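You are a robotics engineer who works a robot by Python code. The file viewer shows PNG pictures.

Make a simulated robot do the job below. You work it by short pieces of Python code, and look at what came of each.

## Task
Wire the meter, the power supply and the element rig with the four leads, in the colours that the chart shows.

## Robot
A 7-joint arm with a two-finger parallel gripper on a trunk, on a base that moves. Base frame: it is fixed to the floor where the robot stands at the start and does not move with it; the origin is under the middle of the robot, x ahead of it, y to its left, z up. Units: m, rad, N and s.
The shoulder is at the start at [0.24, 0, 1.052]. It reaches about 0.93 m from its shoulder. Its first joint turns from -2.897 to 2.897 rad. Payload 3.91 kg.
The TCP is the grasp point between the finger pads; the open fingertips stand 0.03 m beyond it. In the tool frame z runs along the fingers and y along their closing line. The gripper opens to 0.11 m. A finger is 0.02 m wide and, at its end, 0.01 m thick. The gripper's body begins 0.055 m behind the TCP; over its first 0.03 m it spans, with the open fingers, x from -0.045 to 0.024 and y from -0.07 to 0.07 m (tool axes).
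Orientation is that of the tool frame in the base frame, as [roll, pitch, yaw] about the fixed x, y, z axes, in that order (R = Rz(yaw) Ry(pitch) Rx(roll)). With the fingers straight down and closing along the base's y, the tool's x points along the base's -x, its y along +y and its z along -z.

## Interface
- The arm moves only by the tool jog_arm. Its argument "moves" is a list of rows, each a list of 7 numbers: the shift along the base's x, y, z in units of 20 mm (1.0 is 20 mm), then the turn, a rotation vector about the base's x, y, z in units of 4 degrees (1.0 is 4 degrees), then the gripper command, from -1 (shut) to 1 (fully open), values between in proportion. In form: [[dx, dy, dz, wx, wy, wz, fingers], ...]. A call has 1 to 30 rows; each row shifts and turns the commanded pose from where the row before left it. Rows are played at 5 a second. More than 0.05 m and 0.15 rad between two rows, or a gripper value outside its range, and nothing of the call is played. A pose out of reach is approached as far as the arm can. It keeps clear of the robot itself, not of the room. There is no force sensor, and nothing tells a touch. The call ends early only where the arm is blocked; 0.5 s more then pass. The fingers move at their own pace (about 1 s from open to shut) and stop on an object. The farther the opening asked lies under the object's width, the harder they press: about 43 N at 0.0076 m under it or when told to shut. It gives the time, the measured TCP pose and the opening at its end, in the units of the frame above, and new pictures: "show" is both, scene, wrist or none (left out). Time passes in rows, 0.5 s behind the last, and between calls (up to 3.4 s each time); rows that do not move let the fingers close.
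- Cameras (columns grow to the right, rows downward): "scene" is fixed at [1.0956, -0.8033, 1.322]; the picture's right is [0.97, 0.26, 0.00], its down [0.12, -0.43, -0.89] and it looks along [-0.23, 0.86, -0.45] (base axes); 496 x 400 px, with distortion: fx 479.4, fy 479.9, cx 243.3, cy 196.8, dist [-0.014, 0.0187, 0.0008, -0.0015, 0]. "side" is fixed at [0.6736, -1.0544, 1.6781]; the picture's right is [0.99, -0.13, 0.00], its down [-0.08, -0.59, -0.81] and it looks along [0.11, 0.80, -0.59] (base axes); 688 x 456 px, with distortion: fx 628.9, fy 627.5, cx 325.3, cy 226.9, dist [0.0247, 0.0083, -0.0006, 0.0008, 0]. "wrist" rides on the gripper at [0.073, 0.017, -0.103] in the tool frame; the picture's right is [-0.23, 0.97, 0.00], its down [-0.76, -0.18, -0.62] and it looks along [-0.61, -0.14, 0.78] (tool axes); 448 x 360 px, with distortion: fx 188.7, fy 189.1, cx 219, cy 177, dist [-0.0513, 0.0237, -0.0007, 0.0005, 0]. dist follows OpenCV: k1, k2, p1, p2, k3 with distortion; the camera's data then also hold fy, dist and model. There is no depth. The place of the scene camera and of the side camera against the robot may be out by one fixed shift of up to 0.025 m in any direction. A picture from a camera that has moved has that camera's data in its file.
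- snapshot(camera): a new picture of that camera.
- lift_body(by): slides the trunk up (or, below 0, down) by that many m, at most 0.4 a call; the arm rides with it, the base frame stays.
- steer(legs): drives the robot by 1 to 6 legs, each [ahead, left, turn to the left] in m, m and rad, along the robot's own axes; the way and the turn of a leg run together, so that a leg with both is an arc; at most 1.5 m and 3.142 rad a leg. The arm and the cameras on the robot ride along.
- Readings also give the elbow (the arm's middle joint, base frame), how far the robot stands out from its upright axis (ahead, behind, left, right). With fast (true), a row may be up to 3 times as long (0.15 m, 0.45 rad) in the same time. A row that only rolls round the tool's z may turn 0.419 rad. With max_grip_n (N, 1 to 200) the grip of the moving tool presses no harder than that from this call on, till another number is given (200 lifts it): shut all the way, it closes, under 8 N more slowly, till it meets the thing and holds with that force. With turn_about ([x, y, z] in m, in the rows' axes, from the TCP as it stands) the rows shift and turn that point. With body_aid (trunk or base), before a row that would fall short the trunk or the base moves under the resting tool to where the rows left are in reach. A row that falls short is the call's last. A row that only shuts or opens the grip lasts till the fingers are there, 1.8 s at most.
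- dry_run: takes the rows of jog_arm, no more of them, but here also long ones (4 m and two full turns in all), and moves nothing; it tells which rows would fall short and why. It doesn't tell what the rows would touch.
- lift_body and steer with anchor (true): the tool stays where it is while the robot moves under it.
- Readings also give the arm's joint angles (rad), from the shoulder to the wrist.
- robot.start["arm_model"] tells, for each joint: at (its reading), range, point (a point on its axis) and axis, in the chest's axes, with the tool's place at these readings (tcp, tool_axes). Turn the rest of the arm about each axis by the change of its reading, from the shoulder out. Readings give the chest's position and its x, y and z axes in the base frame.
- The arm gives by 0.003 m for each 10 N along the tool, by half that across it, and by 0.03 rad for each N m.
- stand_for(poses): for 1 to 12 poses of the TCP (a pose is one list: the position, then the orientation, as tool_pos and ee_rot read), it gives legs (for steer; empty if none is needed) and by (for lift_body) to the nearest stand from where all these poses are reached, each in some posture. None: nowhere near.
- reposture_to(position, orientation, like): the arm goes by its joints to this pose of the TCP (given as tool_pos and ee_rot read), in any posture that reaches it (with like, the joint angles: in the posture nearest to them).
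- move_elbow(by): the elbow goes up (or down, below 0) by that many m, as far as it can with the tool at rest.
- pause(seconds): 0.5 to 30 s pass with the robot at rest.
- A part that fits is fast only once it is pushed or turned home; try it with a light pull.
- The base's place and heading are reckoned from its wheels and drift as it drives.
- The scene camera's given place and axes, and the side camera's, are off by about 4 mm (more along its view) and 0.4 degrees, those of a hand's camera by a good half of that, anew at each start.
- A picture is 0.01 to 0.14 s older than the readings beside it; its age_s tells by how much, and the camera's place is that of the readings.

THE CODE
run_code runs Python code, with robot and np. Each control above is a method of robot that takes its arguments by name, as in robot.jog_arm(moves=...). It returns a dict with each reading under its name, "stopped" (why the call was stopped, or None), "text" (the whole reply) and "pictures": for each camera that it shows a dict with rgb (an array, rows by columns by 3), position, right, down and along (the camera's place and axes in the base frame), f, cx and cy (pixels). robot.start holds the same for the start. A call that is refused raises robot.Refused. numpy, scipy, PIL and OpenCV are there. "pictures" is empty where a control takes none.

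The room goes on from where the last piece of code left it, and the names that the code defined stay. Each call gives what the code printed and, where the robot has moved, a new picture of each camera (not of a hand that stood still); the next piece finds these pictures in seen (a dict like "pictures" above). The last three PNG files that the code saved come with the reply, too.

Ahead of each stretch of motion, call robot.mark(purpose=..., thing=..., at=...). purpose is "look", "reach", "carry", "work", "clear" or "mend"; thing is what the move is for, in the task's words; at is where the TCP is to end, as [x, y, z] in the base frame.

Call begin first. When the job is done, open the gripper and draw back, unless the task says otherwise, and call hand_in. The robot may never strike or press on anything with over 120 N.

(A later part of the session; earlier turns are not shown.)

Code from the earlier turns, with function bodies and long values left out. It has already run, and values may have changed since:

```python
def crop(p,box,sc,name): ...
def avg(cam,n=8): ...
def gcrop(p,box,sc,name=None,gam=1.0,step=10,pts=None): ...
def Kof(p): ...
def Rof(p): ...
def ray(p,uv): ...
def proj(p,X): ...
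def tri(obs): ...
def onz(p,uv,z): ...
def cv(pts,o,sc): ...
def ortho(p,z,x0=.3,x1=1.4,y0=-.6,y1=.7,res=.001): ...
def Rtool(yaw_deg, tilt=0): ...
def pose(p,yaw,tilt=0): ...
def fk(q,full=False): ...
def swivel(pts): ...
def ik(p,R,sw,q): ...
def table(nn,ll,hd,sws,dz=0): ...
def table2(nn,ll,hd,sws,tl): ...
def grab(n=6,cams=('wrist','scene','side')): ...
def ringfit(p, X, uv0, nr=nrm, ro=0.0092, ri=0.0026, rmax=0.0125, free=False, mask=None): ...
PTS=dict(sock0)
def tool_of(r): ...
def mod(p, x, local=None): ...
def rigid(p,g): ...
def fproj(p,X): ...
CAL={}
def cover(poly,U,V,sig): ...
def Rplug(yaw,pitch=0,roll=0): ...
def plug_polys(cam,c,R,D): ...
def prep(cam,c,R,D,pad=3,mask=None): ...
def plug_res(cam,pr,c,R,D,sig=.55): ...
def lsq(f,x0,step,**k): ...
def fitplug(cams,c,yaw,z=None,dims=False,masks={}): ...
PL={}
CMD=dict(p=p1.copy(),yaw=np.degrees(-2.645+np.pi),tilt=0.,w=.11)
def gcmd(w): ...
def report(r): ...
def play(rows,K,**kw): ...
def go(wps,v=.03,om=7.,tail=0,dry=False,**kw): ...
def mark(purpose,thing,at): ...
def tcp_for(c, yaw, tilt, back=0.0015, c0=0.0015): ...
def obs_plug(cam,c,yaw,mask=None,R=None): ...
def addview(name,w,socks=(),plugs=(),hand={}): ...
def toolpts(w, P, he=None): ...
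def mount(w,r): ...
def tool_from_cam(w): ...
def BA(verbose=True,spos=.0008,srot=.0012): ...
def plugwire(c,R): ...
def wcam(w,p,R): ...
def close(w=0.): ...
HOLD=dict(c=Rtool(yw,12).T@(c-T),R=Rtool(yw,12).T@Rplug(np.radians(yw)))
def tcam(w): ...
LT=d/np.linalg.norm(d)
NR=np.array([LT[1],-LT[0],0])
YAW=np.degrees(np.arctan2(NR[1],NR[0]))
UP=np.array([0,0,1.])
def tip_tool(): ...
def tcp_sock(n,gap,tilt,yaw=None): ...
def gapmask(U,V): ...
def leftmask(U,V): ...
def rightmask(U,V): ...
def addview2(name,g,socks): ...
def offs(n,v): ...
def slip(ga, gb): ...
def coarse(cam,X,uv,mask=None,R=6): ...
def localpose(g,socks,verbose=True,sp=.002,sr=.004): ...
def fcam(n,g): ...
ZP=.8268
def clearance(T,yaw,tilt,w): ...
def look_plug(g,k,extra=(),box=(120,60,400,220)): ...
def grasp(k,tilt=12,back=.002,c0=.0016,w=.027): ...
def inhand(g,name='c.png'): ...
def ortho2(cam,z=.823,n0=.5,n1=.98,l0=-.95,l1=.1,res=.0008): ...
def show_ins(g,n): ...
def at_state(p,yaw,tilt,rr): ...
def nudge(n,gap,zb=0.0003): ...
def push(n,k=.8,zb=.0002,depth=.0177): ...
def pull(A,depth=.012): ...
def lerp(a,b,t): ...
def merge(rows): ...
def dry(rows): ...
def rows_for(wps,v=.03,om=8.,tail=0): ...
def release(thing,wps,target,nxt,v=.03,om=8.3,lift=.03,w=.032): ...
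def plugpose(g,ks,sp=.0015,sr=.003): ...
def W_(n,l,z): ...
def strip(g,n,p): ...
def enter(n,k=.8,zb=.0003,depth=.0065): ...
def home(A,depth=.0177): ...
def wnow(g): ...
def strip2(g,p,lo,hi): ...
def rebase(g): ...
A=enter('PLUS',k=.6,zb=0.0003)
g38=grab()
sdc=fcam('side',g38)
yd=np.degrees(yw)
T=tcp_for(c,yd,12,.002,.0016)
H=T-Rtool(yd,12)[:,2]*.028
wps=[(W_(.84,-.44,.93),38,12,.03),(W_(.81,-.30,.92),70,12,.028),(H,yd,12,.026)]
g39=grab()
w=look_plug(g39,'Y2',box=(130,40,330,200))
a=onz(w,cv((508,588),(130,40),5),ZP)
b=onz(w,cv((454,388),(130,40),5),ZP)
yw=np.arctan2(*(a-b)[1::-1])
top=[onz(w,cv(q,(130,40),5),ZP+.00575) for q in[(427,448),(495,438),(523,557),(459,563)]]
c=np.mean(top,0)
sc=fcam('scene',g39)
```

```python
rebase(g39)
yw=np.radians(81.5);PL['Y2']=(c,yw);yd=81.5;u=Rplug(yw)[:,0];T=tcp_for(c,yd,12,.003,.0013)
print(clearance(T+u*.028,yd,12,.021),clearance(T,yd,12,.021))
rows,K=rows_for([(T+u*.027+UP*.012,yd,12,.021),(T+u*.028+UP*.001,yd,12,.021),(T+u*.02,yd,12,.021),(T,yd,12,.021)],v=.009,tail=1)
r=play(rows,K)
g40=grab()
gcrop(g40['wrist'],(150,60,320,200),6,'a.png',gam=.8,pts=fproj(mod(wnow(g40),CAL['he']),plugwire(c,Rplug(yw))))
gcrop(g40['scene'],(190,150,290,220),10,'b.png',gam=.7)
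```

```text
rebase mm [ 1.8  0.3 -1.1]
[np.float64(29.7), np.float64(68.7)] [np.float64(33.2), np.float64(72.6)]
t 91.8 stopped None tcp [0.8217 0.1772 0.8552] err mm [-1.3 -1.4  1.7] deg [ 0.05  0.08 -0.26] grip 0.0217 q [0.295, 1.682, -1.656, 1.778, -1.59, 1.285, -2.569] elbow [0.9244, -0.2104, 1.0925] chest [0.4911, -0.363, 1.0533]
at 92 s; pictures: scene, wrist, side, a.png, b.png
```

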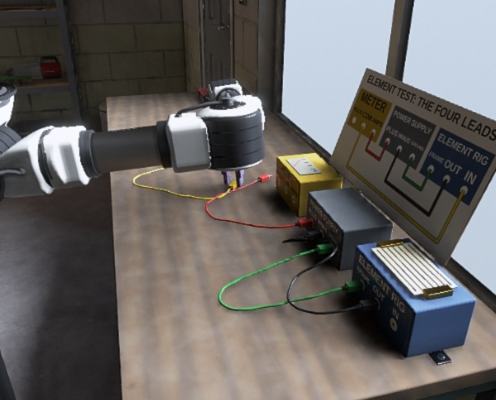

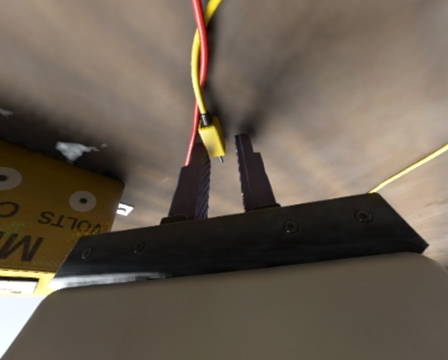

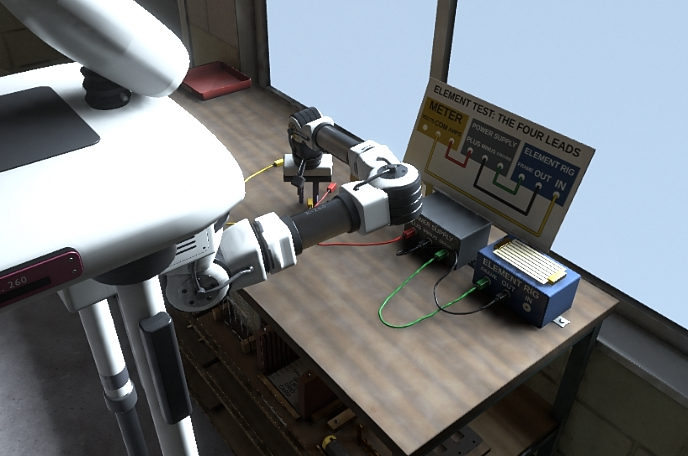

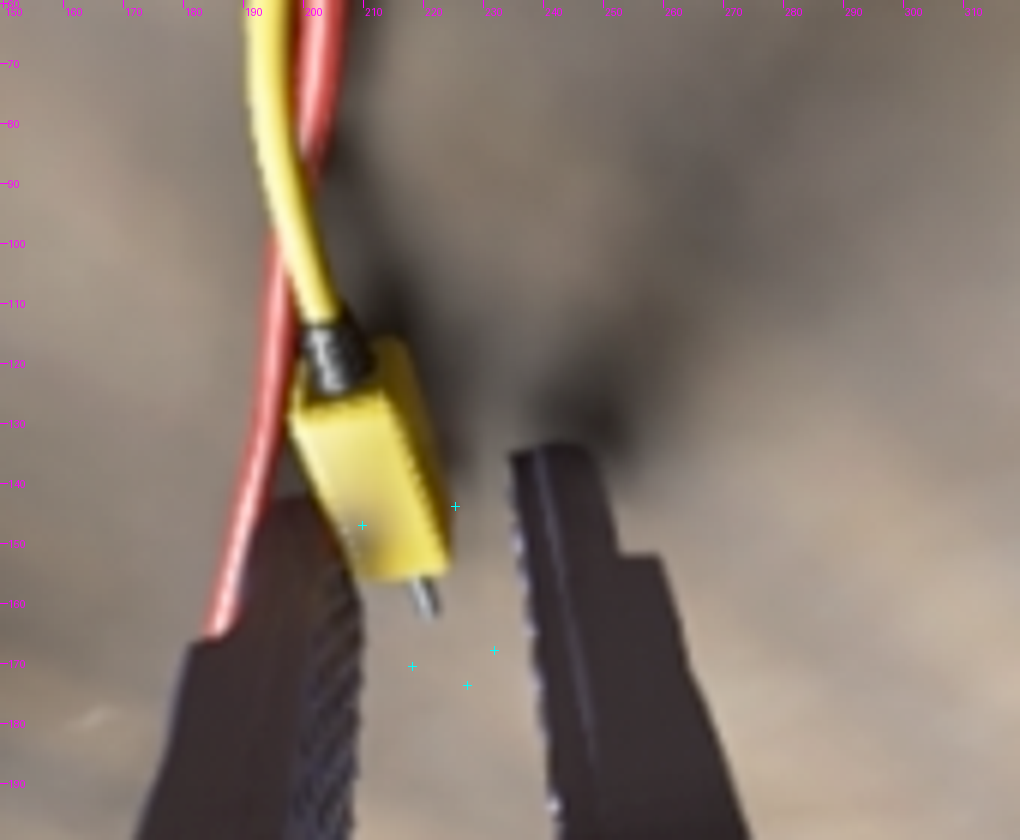

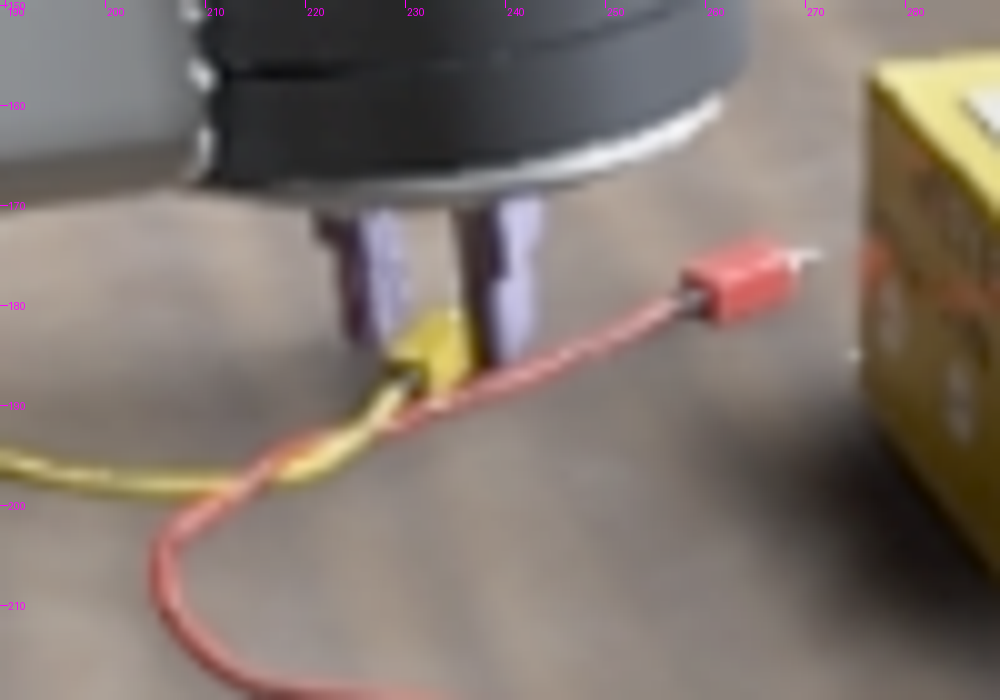

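```python
p,R=localpose(g40,[('VOLTS',None)],sp=.001,sr=.002)
w=mod(wcam(g40['wrist'],p,R),CAL['he']);o=(150,60)
a=onz(w,cv((434,614),o,6),ZP);b=onz(w,cv((320,322),o,6),ZP);yw=np.arctan2(*(a-b)[1::-1]);print(np.degrees(yw),np.linalg.norm(a-b))
top=[onz(w,cv(q,o,6),ZP+.00575) for q in[(290,422),(385,397),(449,570),(368,586)]];c=np.mean(top,0);c[2]=ZP
print(c,a-Rplug(yw)[:,0]*.0262,[ (Rplug(yw).T@(x-c)*1e3).round(1) for x in top])
for uv in[(290,240),(275,340),(262,440),(243,540),(220,630)]:
    X=onz(w,cv(uv,o,6),.823);print((Rplug(yw).T@(X-c)*1e3).round(1))
print('tool',p,p-CMD['p'],'tip in plug axes',Rplug(yw).T@(p+R@[0,0,.03]-c)*1e3)
print(fitplug([w],c,yw,z=ZP))
```

```text
VOLTS [ 81.7 200.5] [0.95 0.13] 0.73 2.2
  cost 0.2 tool-cmd (ahead,left,up) [-1.33 -0.5   1.59] rot deg [ 0.08  0.08 -0.21]
84.27824359595301 0.04744859704084389
[0.8254 0.1697 0.8268] [0.8251 0.1702 0.8268] [array([-13.5,  -5.6,   5.8]), array([-13.4,   5.3,   5.8]), array([13.7,  5.5,  5.8]), array([13.2, -5.1,  5.8])]
[-28.7  -0.2  -3.8]
[-18.   -6.   -3.8]
[ -5.5 -12.5  -3.8]
[  8.8 -20.9  -3.8]
[ 23.8 -30.6  -3.8]
tool [0.8221 0.1775 0.8551] [-0.0009 -0.0011  0.0016] tip in plug axes [13.6378  3.8311 -1.0274]
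(array([0.8253, 0.1693, 0.8268]), np.float64(1.4638668866362476), {'L': 0.0265, 'W': 0.0115, 'H': 0.0115, 'Lp': 0.013, 'Ls': 0.0095}, np.float64(1.803129729848546))
at 92 s; pictures: none, as the robot has not moved
```

```python
CMD['p']=CMD['p']+[-.0005,-.0006,.0012]
yd=84.;yw=np.radians(yd);c=np.array([.8253,.1696,ZP]);PL['Y2']=(c,yw);u=Rplug(yw)[:,0]
T=tcp_for(c,yd,2,.002,.0043)
mark('reach','yellow lead',T)
M=tcp_for(c+u*.0135+Rplug(yw)[:,1]*.002,yd-1,8,0,.0062)
print(M-CMD['p'],T-M,clearance(T,yd,2,.022))
r=go([(M,yd-1,8,.022),(T+UP*.0015+u*.002,yd,2.5,.022),(T,yd,2,.022)],v=.007,om=4,tail=1)
g41=grab()
gcrop(g41['wrist'],(150,60,320,200),6,'a.png',gam=.8,pts=fproj(mod(wnow(g41),CAL['he']),plugwire(c,Rplug(yw))))
gcrop(g41['scene'],(190,150,290,220),10,'b.png',gam=.7)
p,R=localpose(g41,[('VOLTS',None)],sp=.001,sr=.002);print('tip in plug axes',Rplug(yw).T@(p+R@[0,0,.03]-c)*1e3)
```

```text
[0.0017 0.0009 0.0034] [ 0.0008 -0.0123 -0.0027] [np.float64(30.0), np.float64(70.1)]
t 93.1 stopped None tcp [0.825  0.1666 0.8567] err mm [ 0.  -0.   1.3] deg [ 0.15  0.31 -0.02] grip 0.0217 q [0.239, 1.7, -1.667, 1.681, -1.464, 1.428, -2.683] elbow [0.9146, -0.191, 1.0969] chest [0.4912, -0.363, 1.0533]
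  VOLTS [ 90.9 204.9] [ 1.07 -0.02] 0.74 2.3
  cost 0.2 tool-cmd (ahead,left,up) [-0.25 -0.49  1.05] rot deg [ 0.21  0.13 -0.02]
tip in plug axes [-2.4494  0.0457 -0.301 ]
at 93 s; pictures: scene, wrist, side, a.png, b.png
```

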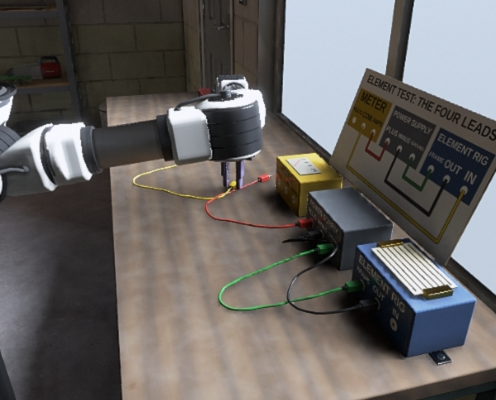

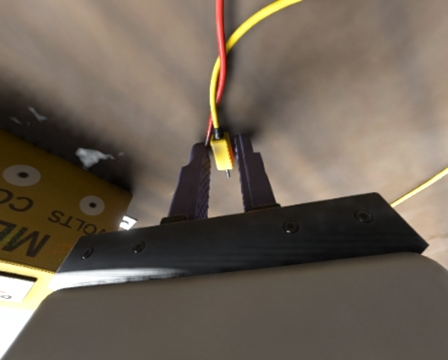

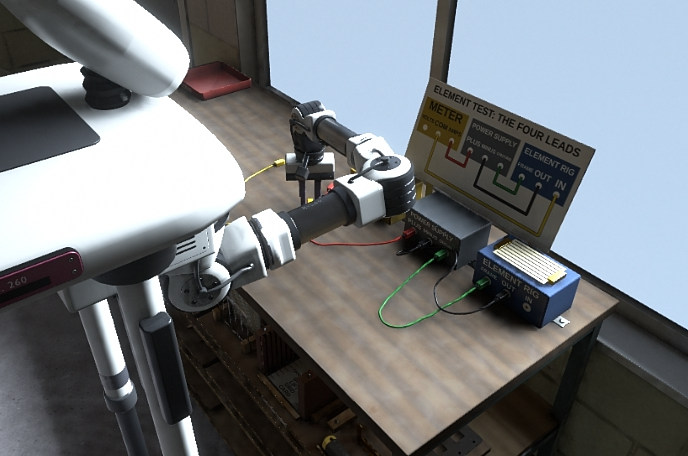

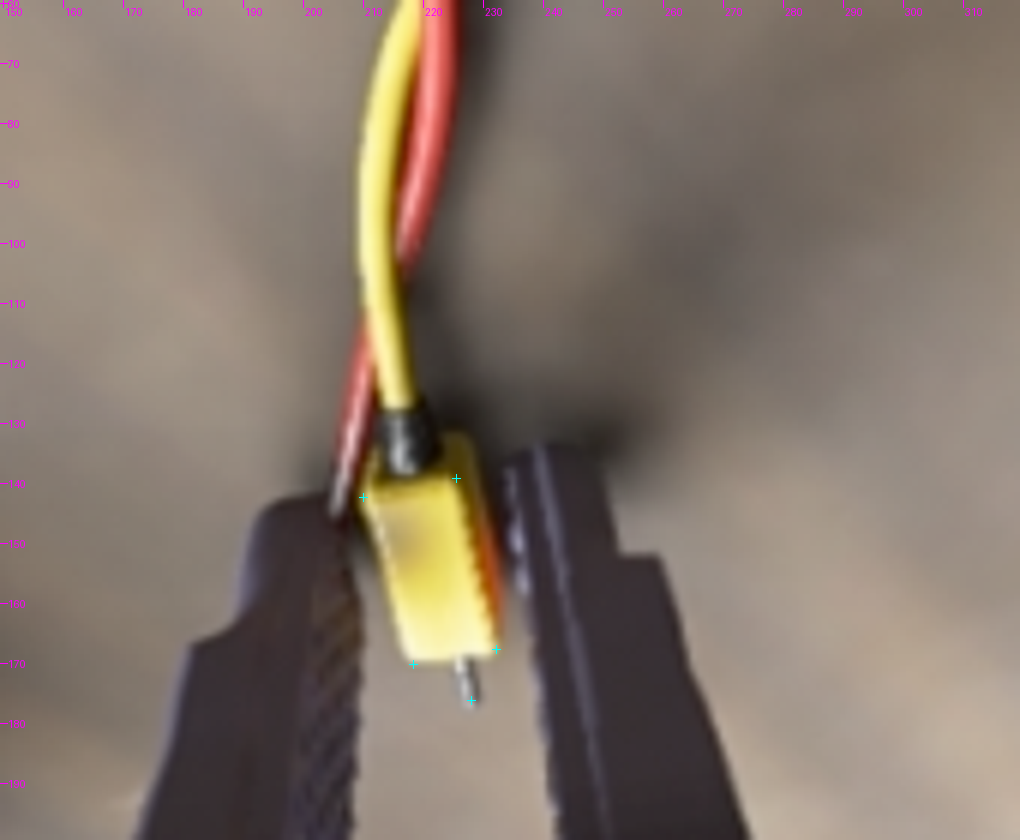

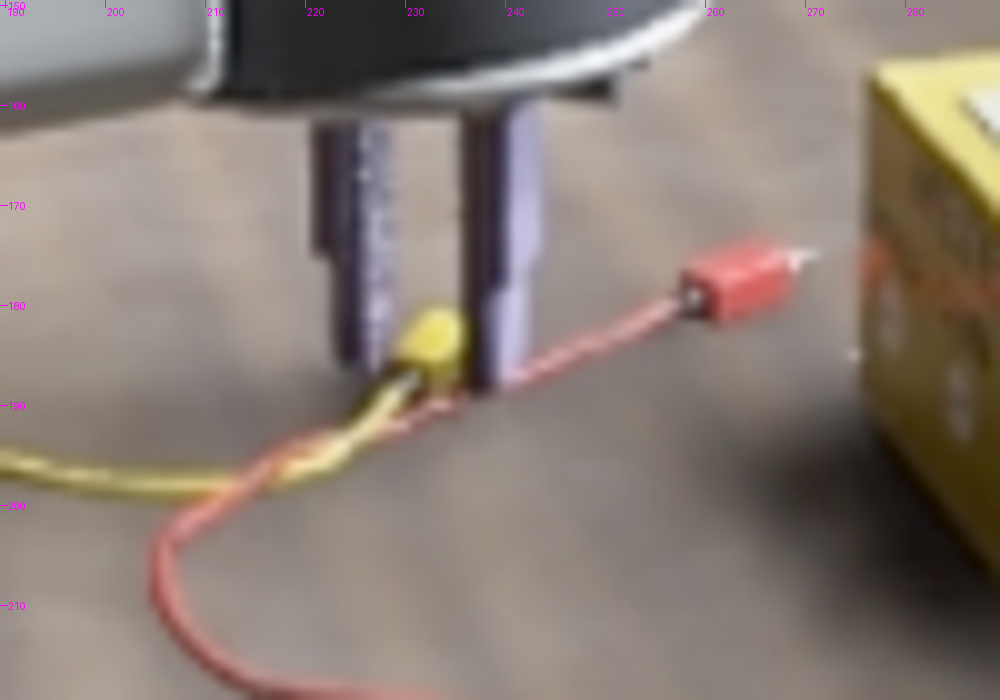

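```python
K=np.r_[CMD['p']-UP*.0013,yd,2,0]
r=play([[0.,0.,-.0013/.02,0.,0.,0.,gcmd(.022)],[0.]*6+[-1.]],K)
g42=grab()
p,R=localpose(g42,[('VOLTS',None)],sp=.001,sr=.002);print('tip in plug axes',Rplug(yw).T@(p+R@[0,0,.03]-c)*1e3)
hc=Rtool(yd,2).T@(c-p);hc[1]=0;HOLD.update(c=hc,R=Rtool(yd,2).T@Rplug(yw));print(hc)
inhand(g42,'a.png')
gcrop(g42['scene'],(190,150,290,220),10,'b.png',gam=.7)
```

```text
t 93.8 stopped None tcp [0.8238 0.1661 0.8543] err mm [-1.2 -0.5  0.2] deg [0.15 0.31 0.1 ] grip 0.0115 q [0.239, 1.698, -1.67, 1.679, -1.468, 1.424, -2.683] elbow [0.9149, -0.1884, 1.0981] chest [0.4911, -0.363, 1.0533]
  VOLTS [ 89.  206.6] [1.33 0.01] 0.74 2.4
  cost 0.4 tool-cmd (ahead,left,up) [-0.62 -0.32  0.53] rot deg [0.2  0.15 0.04]
tip in plug axes [-2.5204  0.4503 -2.1146]
[-0.0026  0.      0.028 ]
in hand: plug further forward by mm [-0.57]
at 94 s; pictures: scene, wrist, side, a.png, b.png
```

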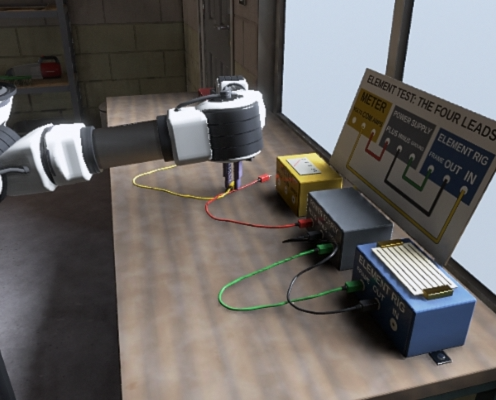

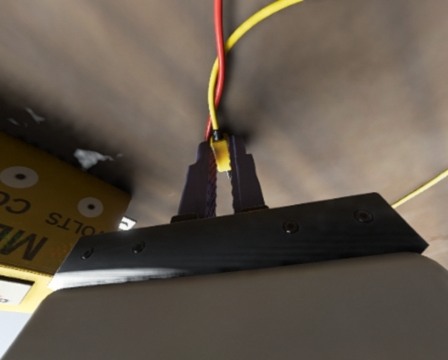

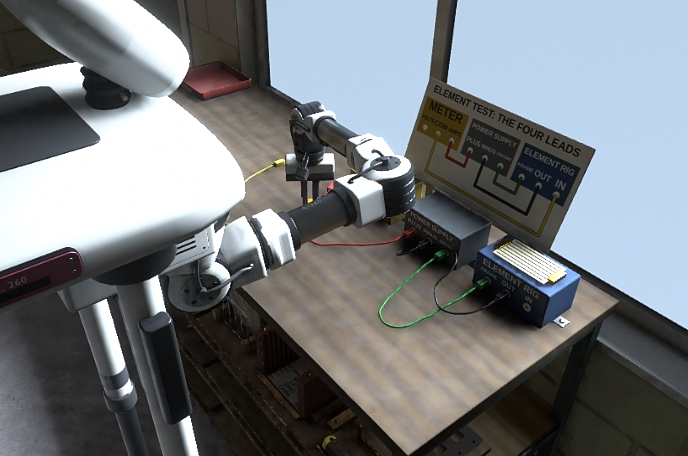

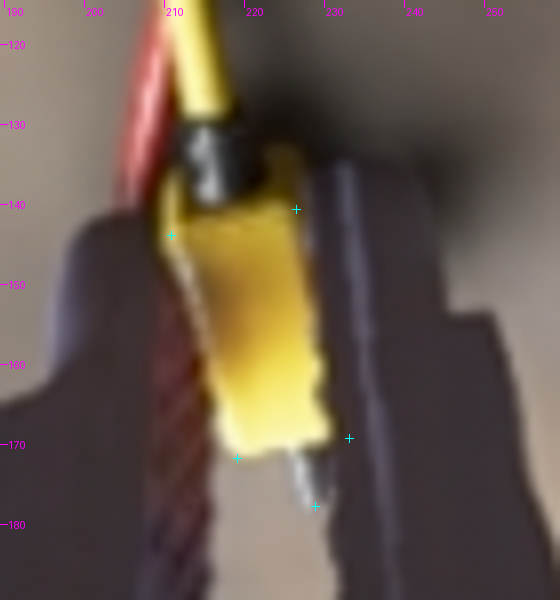

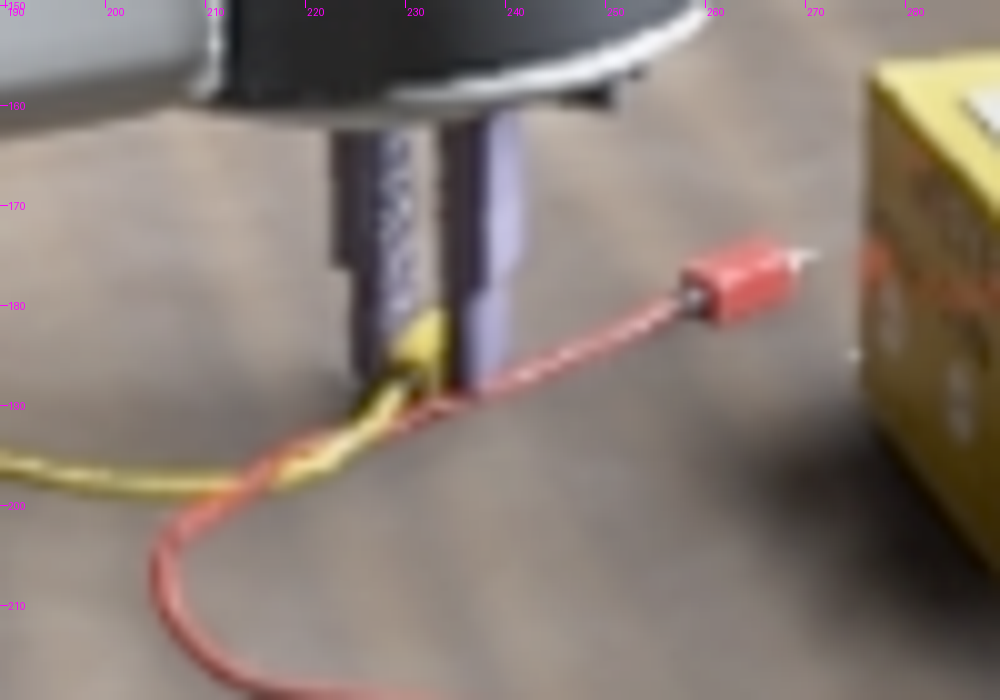

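```python
HOLD['c']=HOLD['c']-HOLD['R'][:,0]*.0005
p0=CMD['p'].copy();E=tcp_sock('COM',.005,2);print(p0@NR,p0@LT,E@NR,E@LT,E[2],clearance(tcp_sock('COM',-.013,2),YAW,2,.03))
wps=[(p0+UP*.013+W_(.003,-.006,0),80,2,0),(W_(.815,-.305,.872),35,2,0),(E-NR*.02+LT*.003,YAW-1,2,0),(E,YAW,2,0)]
rows,K=rows_for(wps,.018,7,tail=2);dry(rows)
mark('carry','yellow lead',tcp_sock('COM',-.013,2))
r=play(rows,K)
g43=grab()
gcrop(g43['wrist'],(0,0,448,230),3,'c.png',gam=.7)
gcrop(g43['scene'],(150,140,350,260),7,'a.png',gam=.7)
localpose(g43,[('COM',gapmask),('AMPS',leftmask),('VOLTS',rightmask)]);offs('COM','x');show_ins(g43,'COM')
```

```text
0.8040422434364959 -0.248756484560131 0.8674620875497787 -0.35014053877535445 0.8802405329267705 [np.float64(32.9), np.float64(5.7)]
15 rows: every row is in reach
t 96.9 stopped None tcp [0.9284 0.1069 0.8811] err mm [-0.8 -1.1  0.9] deg [ 0.06 -0.3   0.01] grip 0.0116 q [0.433, 1.759, -1.669, 1.646, -1.428, 1.449, -1.944] elbow [0.9285, -0.2583, 1.116] chest [0.4915, -0.3615, 1.0538]
  COM [230.3 181.8] [0.65 0.07] 0.75 2.2
  AMPS [179.6 190.6] [0.73 0.01] 0.8 1.8
  VOLTS [285.  172.2] [ 0.95 -0.03] 0.67 2.4
  cost 0.2 tool-cmd (ahead,left,up) [-0.99 -0.88  0.27] rot deg [-0.04 -0.2  -0.03]
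socket minus tip: ahead,left,up mm [ 5.8947  0.9201 -0.3726] pin dir [ 1.     -0.0006  0.0034]
at 97 s; pictures: scene, wrist, side, c.png, a.png, b.png
```

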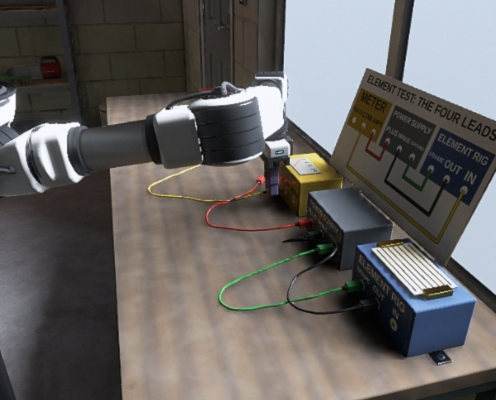

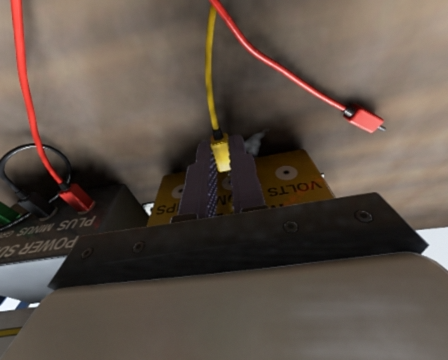

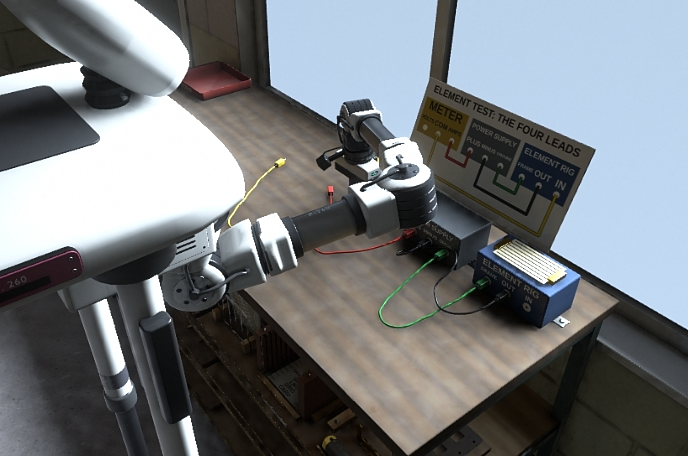

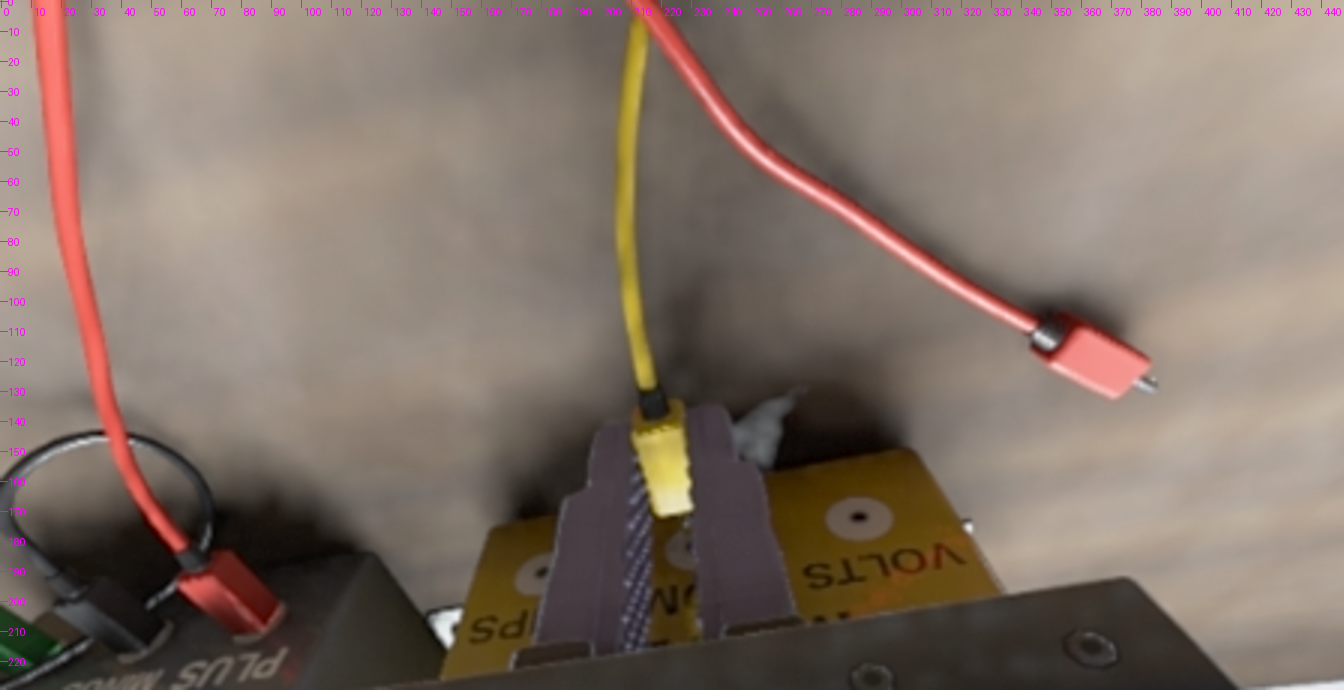

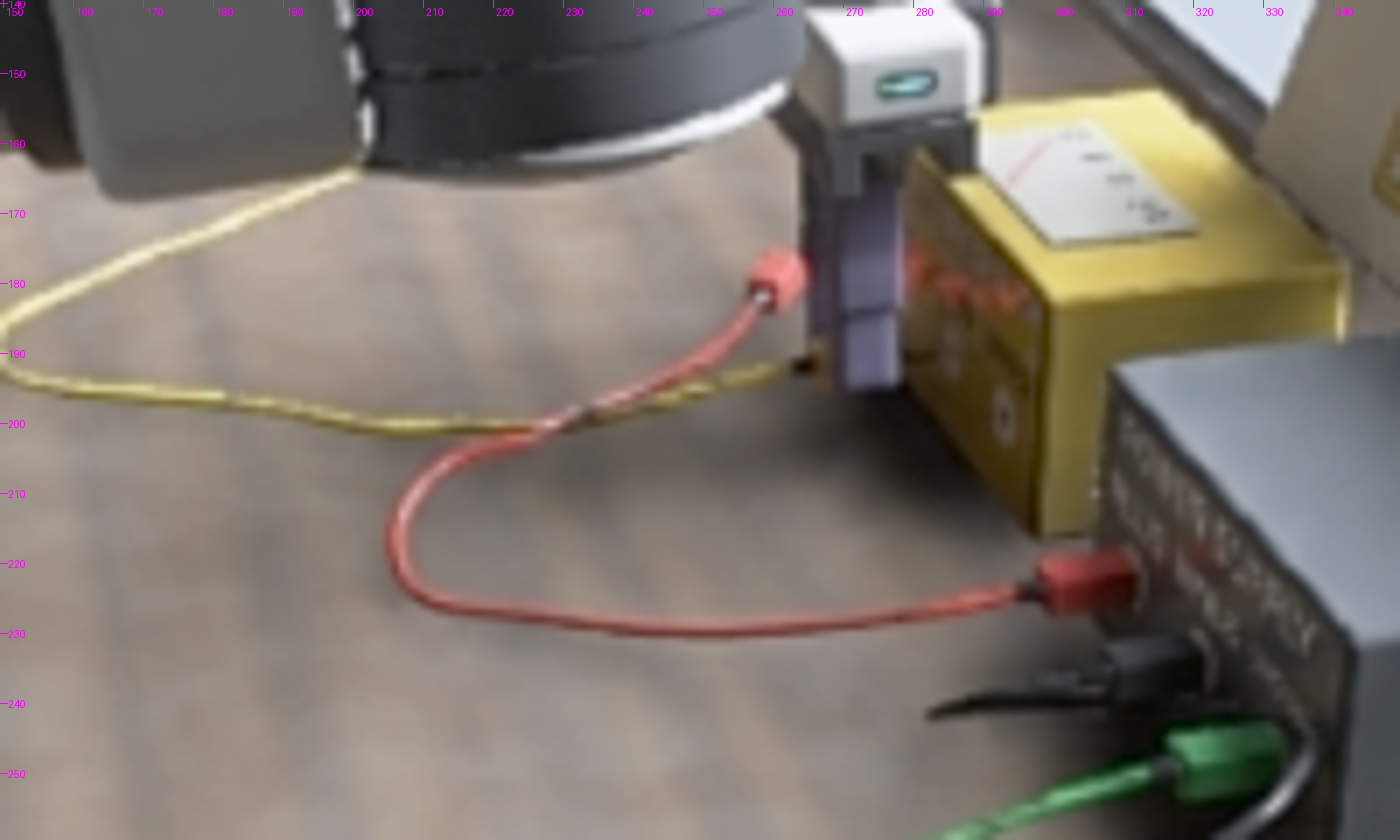

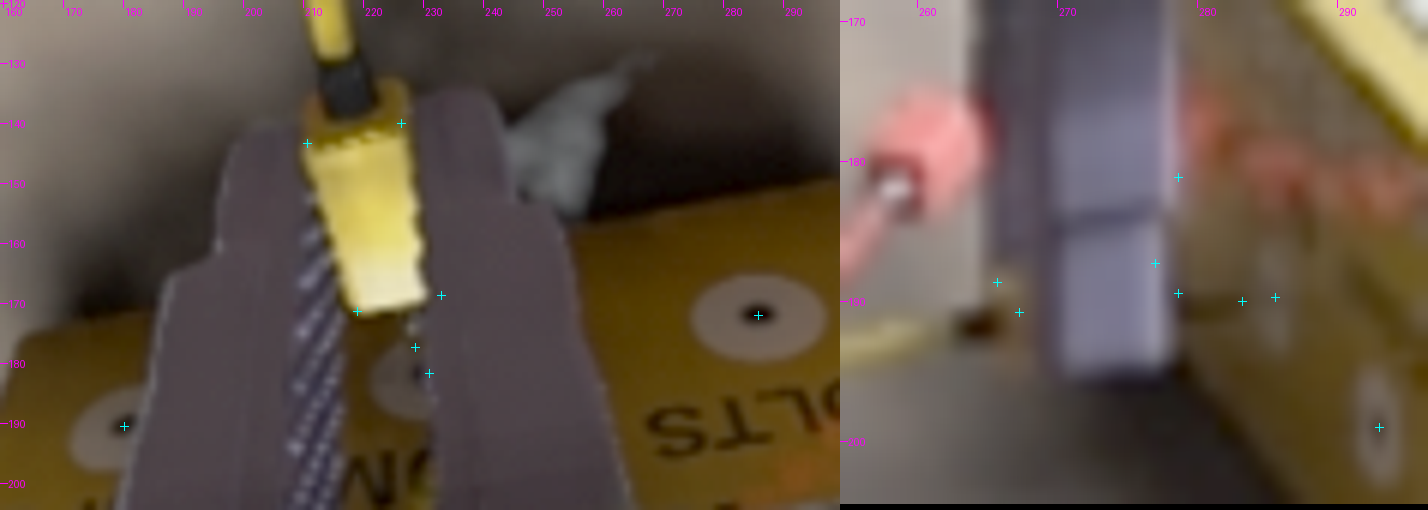

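```python
mark('work','yellow lead',tcp_sock('COM',-.013,2))
A=enter('COM',k=.75,zb=0.0001)
g44=grab()
localpose(g44,[('AMPS',leftmask),('VOLTS',rightmask)]);t,d=offs('COM','x')
if d@NR<-.0035:
    home(A,.0172)
    g45=grab()
    localpose(g45,[('AMPS',leftmask),('VOLTS',rightmask)]);t,d=offs('COM','x');show_ins(g45,'COM')
else: show_ins(g44,'COM')
```

```text
socket minus tip: ahead,left,up mm [ 5.8947  0.9201 -0.3726] pin dir [ 1.     -0.0006  0.0034]
t 98.3 stopped None tcp [0.9382 0.1134 0.8811] err mm [-1.6 -1.1  1.2] deg [-0.16  0.23 -0.16] grip 0.0116 q [0.414, 1.751, -1.669, 1.593, -1.419, 1.459, -1.977] elbow [0.9319, -0.2494, 1.1133] chest [0.4913, -0.3616, 1.0539]
  AMPS [173.7 182.3] [1.32 0.15] 0.7 2.6
  VOLTS [283.9 161.9] [0.76 0.37] 0.67 2.5
  cost 0.2 tool-cmd (ahead,left,up) [-2.3  -0.58  0.84] rot deg [-0.04  0.22 -0.12]
socket minus tip: ahead,left,up mm [-4.9882 -0.0274 -0.3741] pin dir [ 1.     -0.0021 -0.0039]
t 99.3 stopped None tcp [0.944  0.1171 0.8808] err mm [-5.2 -2.5  0.9] deg [-0.59  0.65 -0.1 ] grip 0.0116 q [0.396, 1.747, -1.672, 1.55, -1.412, 1.47, -2.004] elbow [0.9278, -0.2428, 1.1147] chest [0.4908, -0.3632, 1.0547]
  AMPS [170.2 175.1] [1.63 1.02] 0.65 2.6
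  VOLTS [283.5 153.7] [1.13 1.29] 0.68 3.1
  cost 0.3 tool-cmd (ahead,left,up) [-5.36 -0.5   0.98] rot deg [-0.18  0.67 -0.1 ]
socket minus tip: ahead,left,up mm [-12.4036  -0.0491  -0.2803] pin dir [ 0.9999 -0.0017 -0.0118]
at 99 s; pictures: scene, wrist, side, b.png
```

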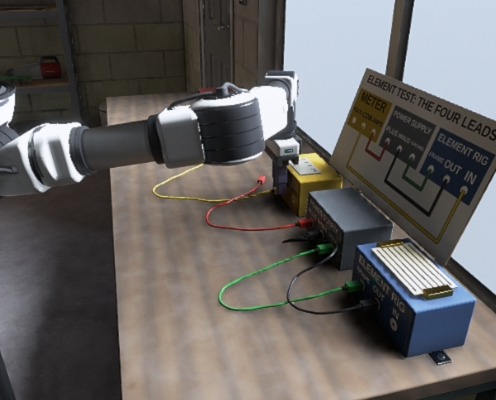

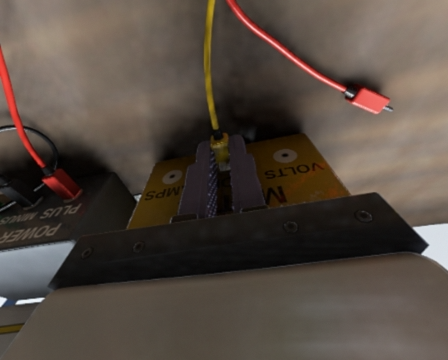

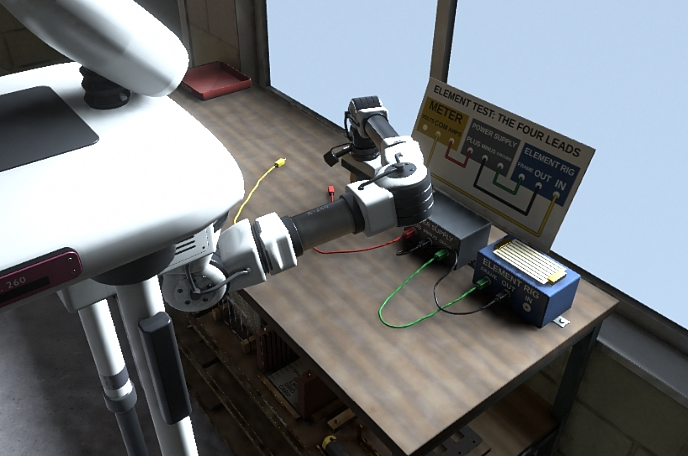

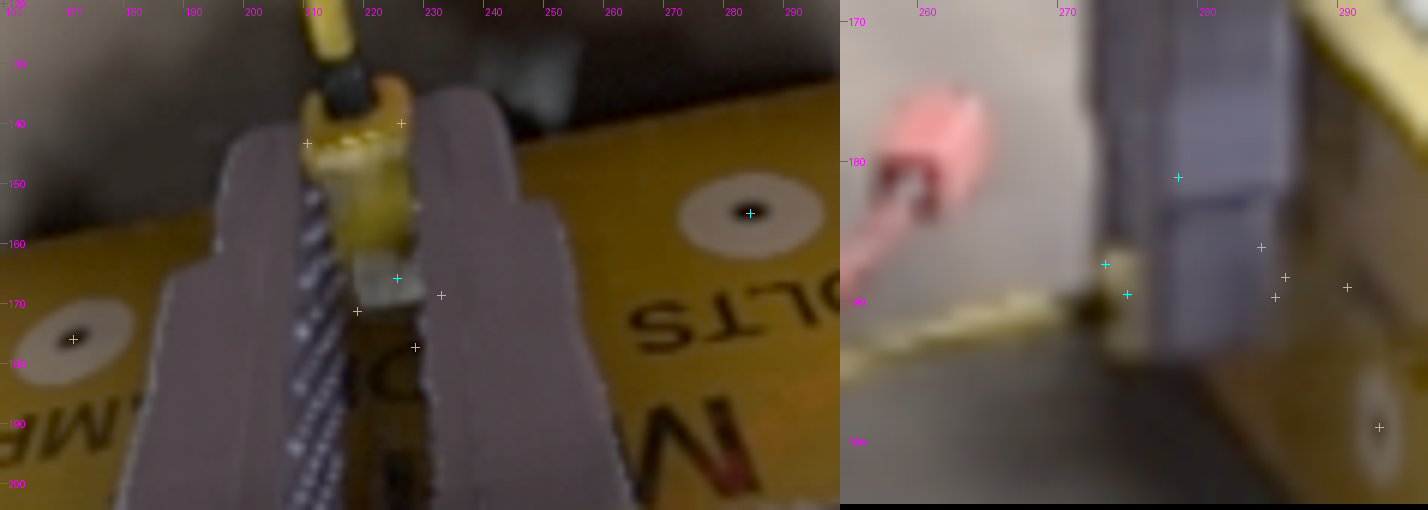

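```python
pull(A,.0117)
g46=grab()
p,R=localpose(g46,[('AMPS',leftmask),('VOLTS',rightmask)]);t,d=offs('COM','x')
w=mod(wcam(g46['wrist'],p,R),CAL['he']);sdc=fcam('side',g46);sc=fcam('scene',g46)
a=onz(w,(392,109),ZP);b=onz(w,(346,93),ZP);yw=np.arctan2(*(a-b)[1::-1]);c=a-Rplug(yw)[:,0]*.026
c,yw,_,e=fitplug([w,sdc,sc],c,yw,z=ZP);PL['R1']=(c,yw);PTS['R1c']=c.copy();print(c,np.degrees(yw),c@NR,c@LT,e)
for tl in(4,8,12,16,20): print(tl,clearance(tcp_for(c,np.degrees(yw),tl,.002),np.degrees(yw),tl,.028))
gcrop(g46['wrist'],(300,60,420,140),8,'a.png',pts=fproj(w,plugwire(c,Rplug(yw))))
ortho2(sc,n0=.5,n1=.96,l0=-.65,l1=.05,res=.0006).save('b.png')
```

```text
t 100.0 stopped None tcp [0.9437 0.1168 0.8805] err mm [-0.6 -0.2  0.6] deg [-0.03 -0.02 -0.04] grip 0.0116 q [0.405, 1.749, -1.672, 1.569, -1.424, 1.457, -1.993] elbow [0.9268, -0.2476, 1.1151] chest [0.491, -0.3632, 1.054]
  AMPS [170.7 176.6] [ 1.07 -0.19] 0.66 2.3
  VOLTS [283.6 155.3] [ 1.   -0.33] 0.69 2.8
  cost 0.1 tool-cmd (ahead,left,up) [-0.26 -0.59  0.69] rot deg [ 0.01 -0.07 -0.09]
socket minus tip: ahead,left,up mm [-12.3713  -0.0534  -0.3702] pin dir [ 1.     -0.0016  0.0013]
[0.8844 0.2179 0.8268] 87.25644166598224 0.8807449410870031 -0.23215231821957422 1.2501232141360963
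4 [np.float64(3.1), np.float64(12.9)]
8 [np.float64(1.5), np.float64(9.3)]
12 [np.float64(-0.5), np.float64(7.8)]
16 [np.float64(-2.9), np.float64(8.3)]
20 [np.float64(-5.6), np.float64(7.9)]
at 100 s; pictures: scene, wrist, side, a.png, b.png
```

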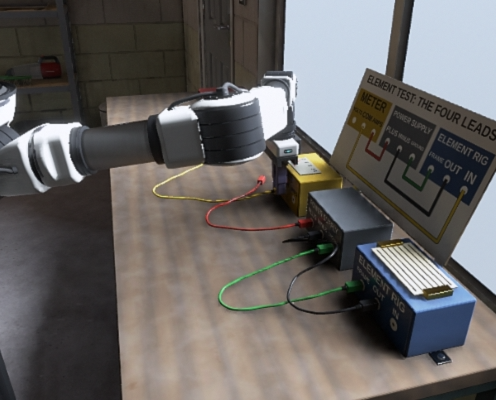

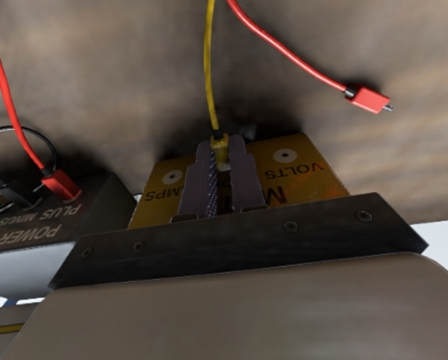

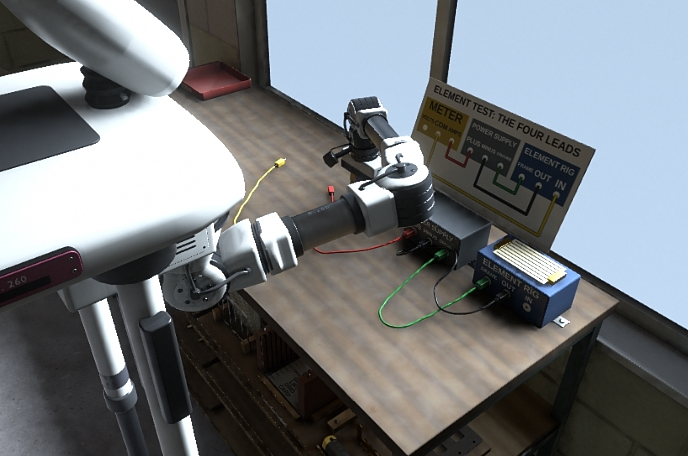

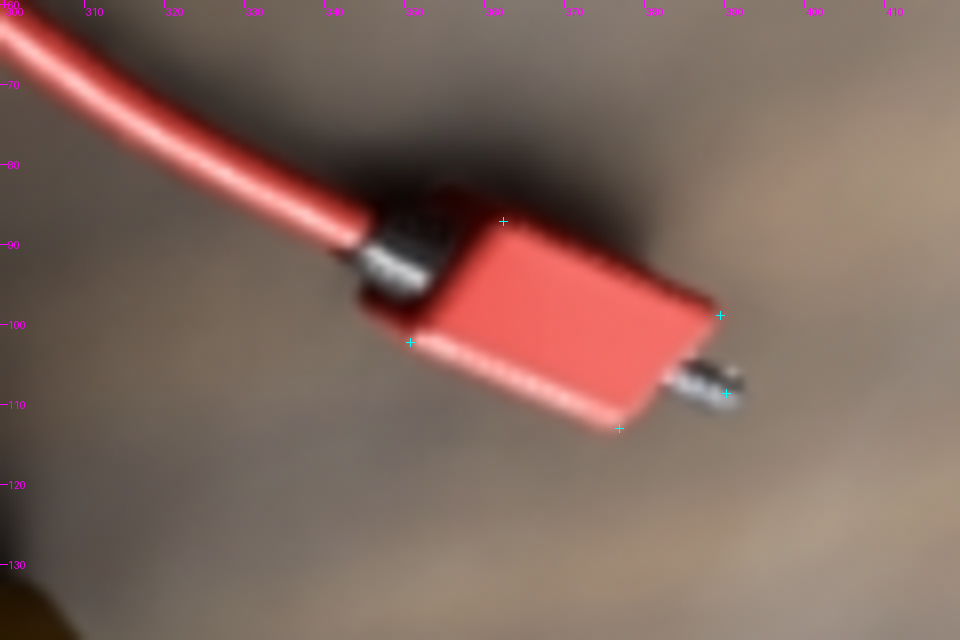

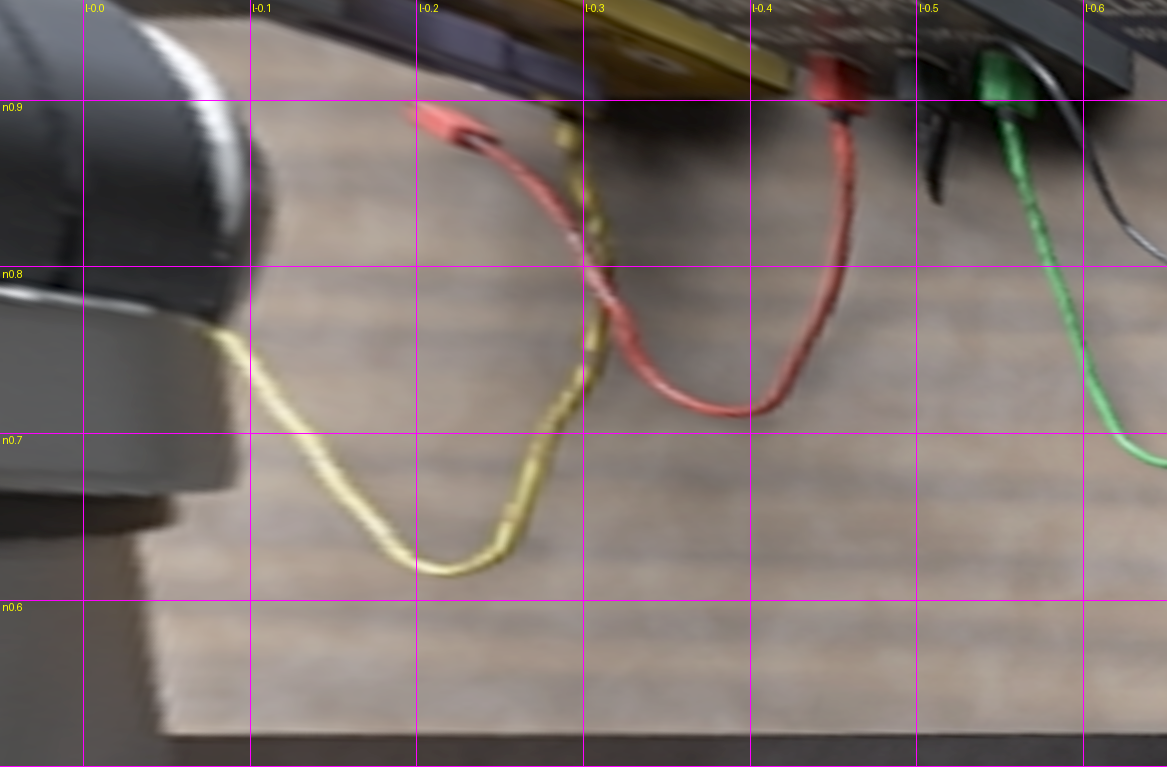

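```python
yd=np.degrees(yw);T=tcp_for(c,yd,1,.003,.0028);H=T+UP*.026;print(clearance(T,yd,1,.028))
wps=[(W_(.875,-.29,.912),58,1.5,.028),(H,yd,1,.028)]
r=release('yellow lead',wps,T,'red lead',v=.03,w=.028)
g47=grab()
w=look_plug(g47,'R1',box=(130,40,330,200))
gcrop(g47['scene'],(230,130,340,220),10,'b.png',gam=.6)
```

```text
[np.float64(5.3), np.float64(15.1)]
13 rows: every row is in reach
opened 0.0277 101.7 10
t 103.9 stopped None tcp [0.8837 0.2145 0.8791] err mm [-0.5  0.  -0.7] deg [-0.2   0.04  0.04] grip 0.0277 q [0.117, 1.686, -1.637, 1.337, -1.445, 1.518, -2.957] elbow [0.8989, -0.1513, 1.0929] chest [0.4909, -0.3633, 1.054]
R1 [0.8844 0.2194 0.8268] 87.2 moved mm [0.  1.5 0. ] 1.28
at 104 s; pictures: scene, wrist, side, a.png, b.png
```

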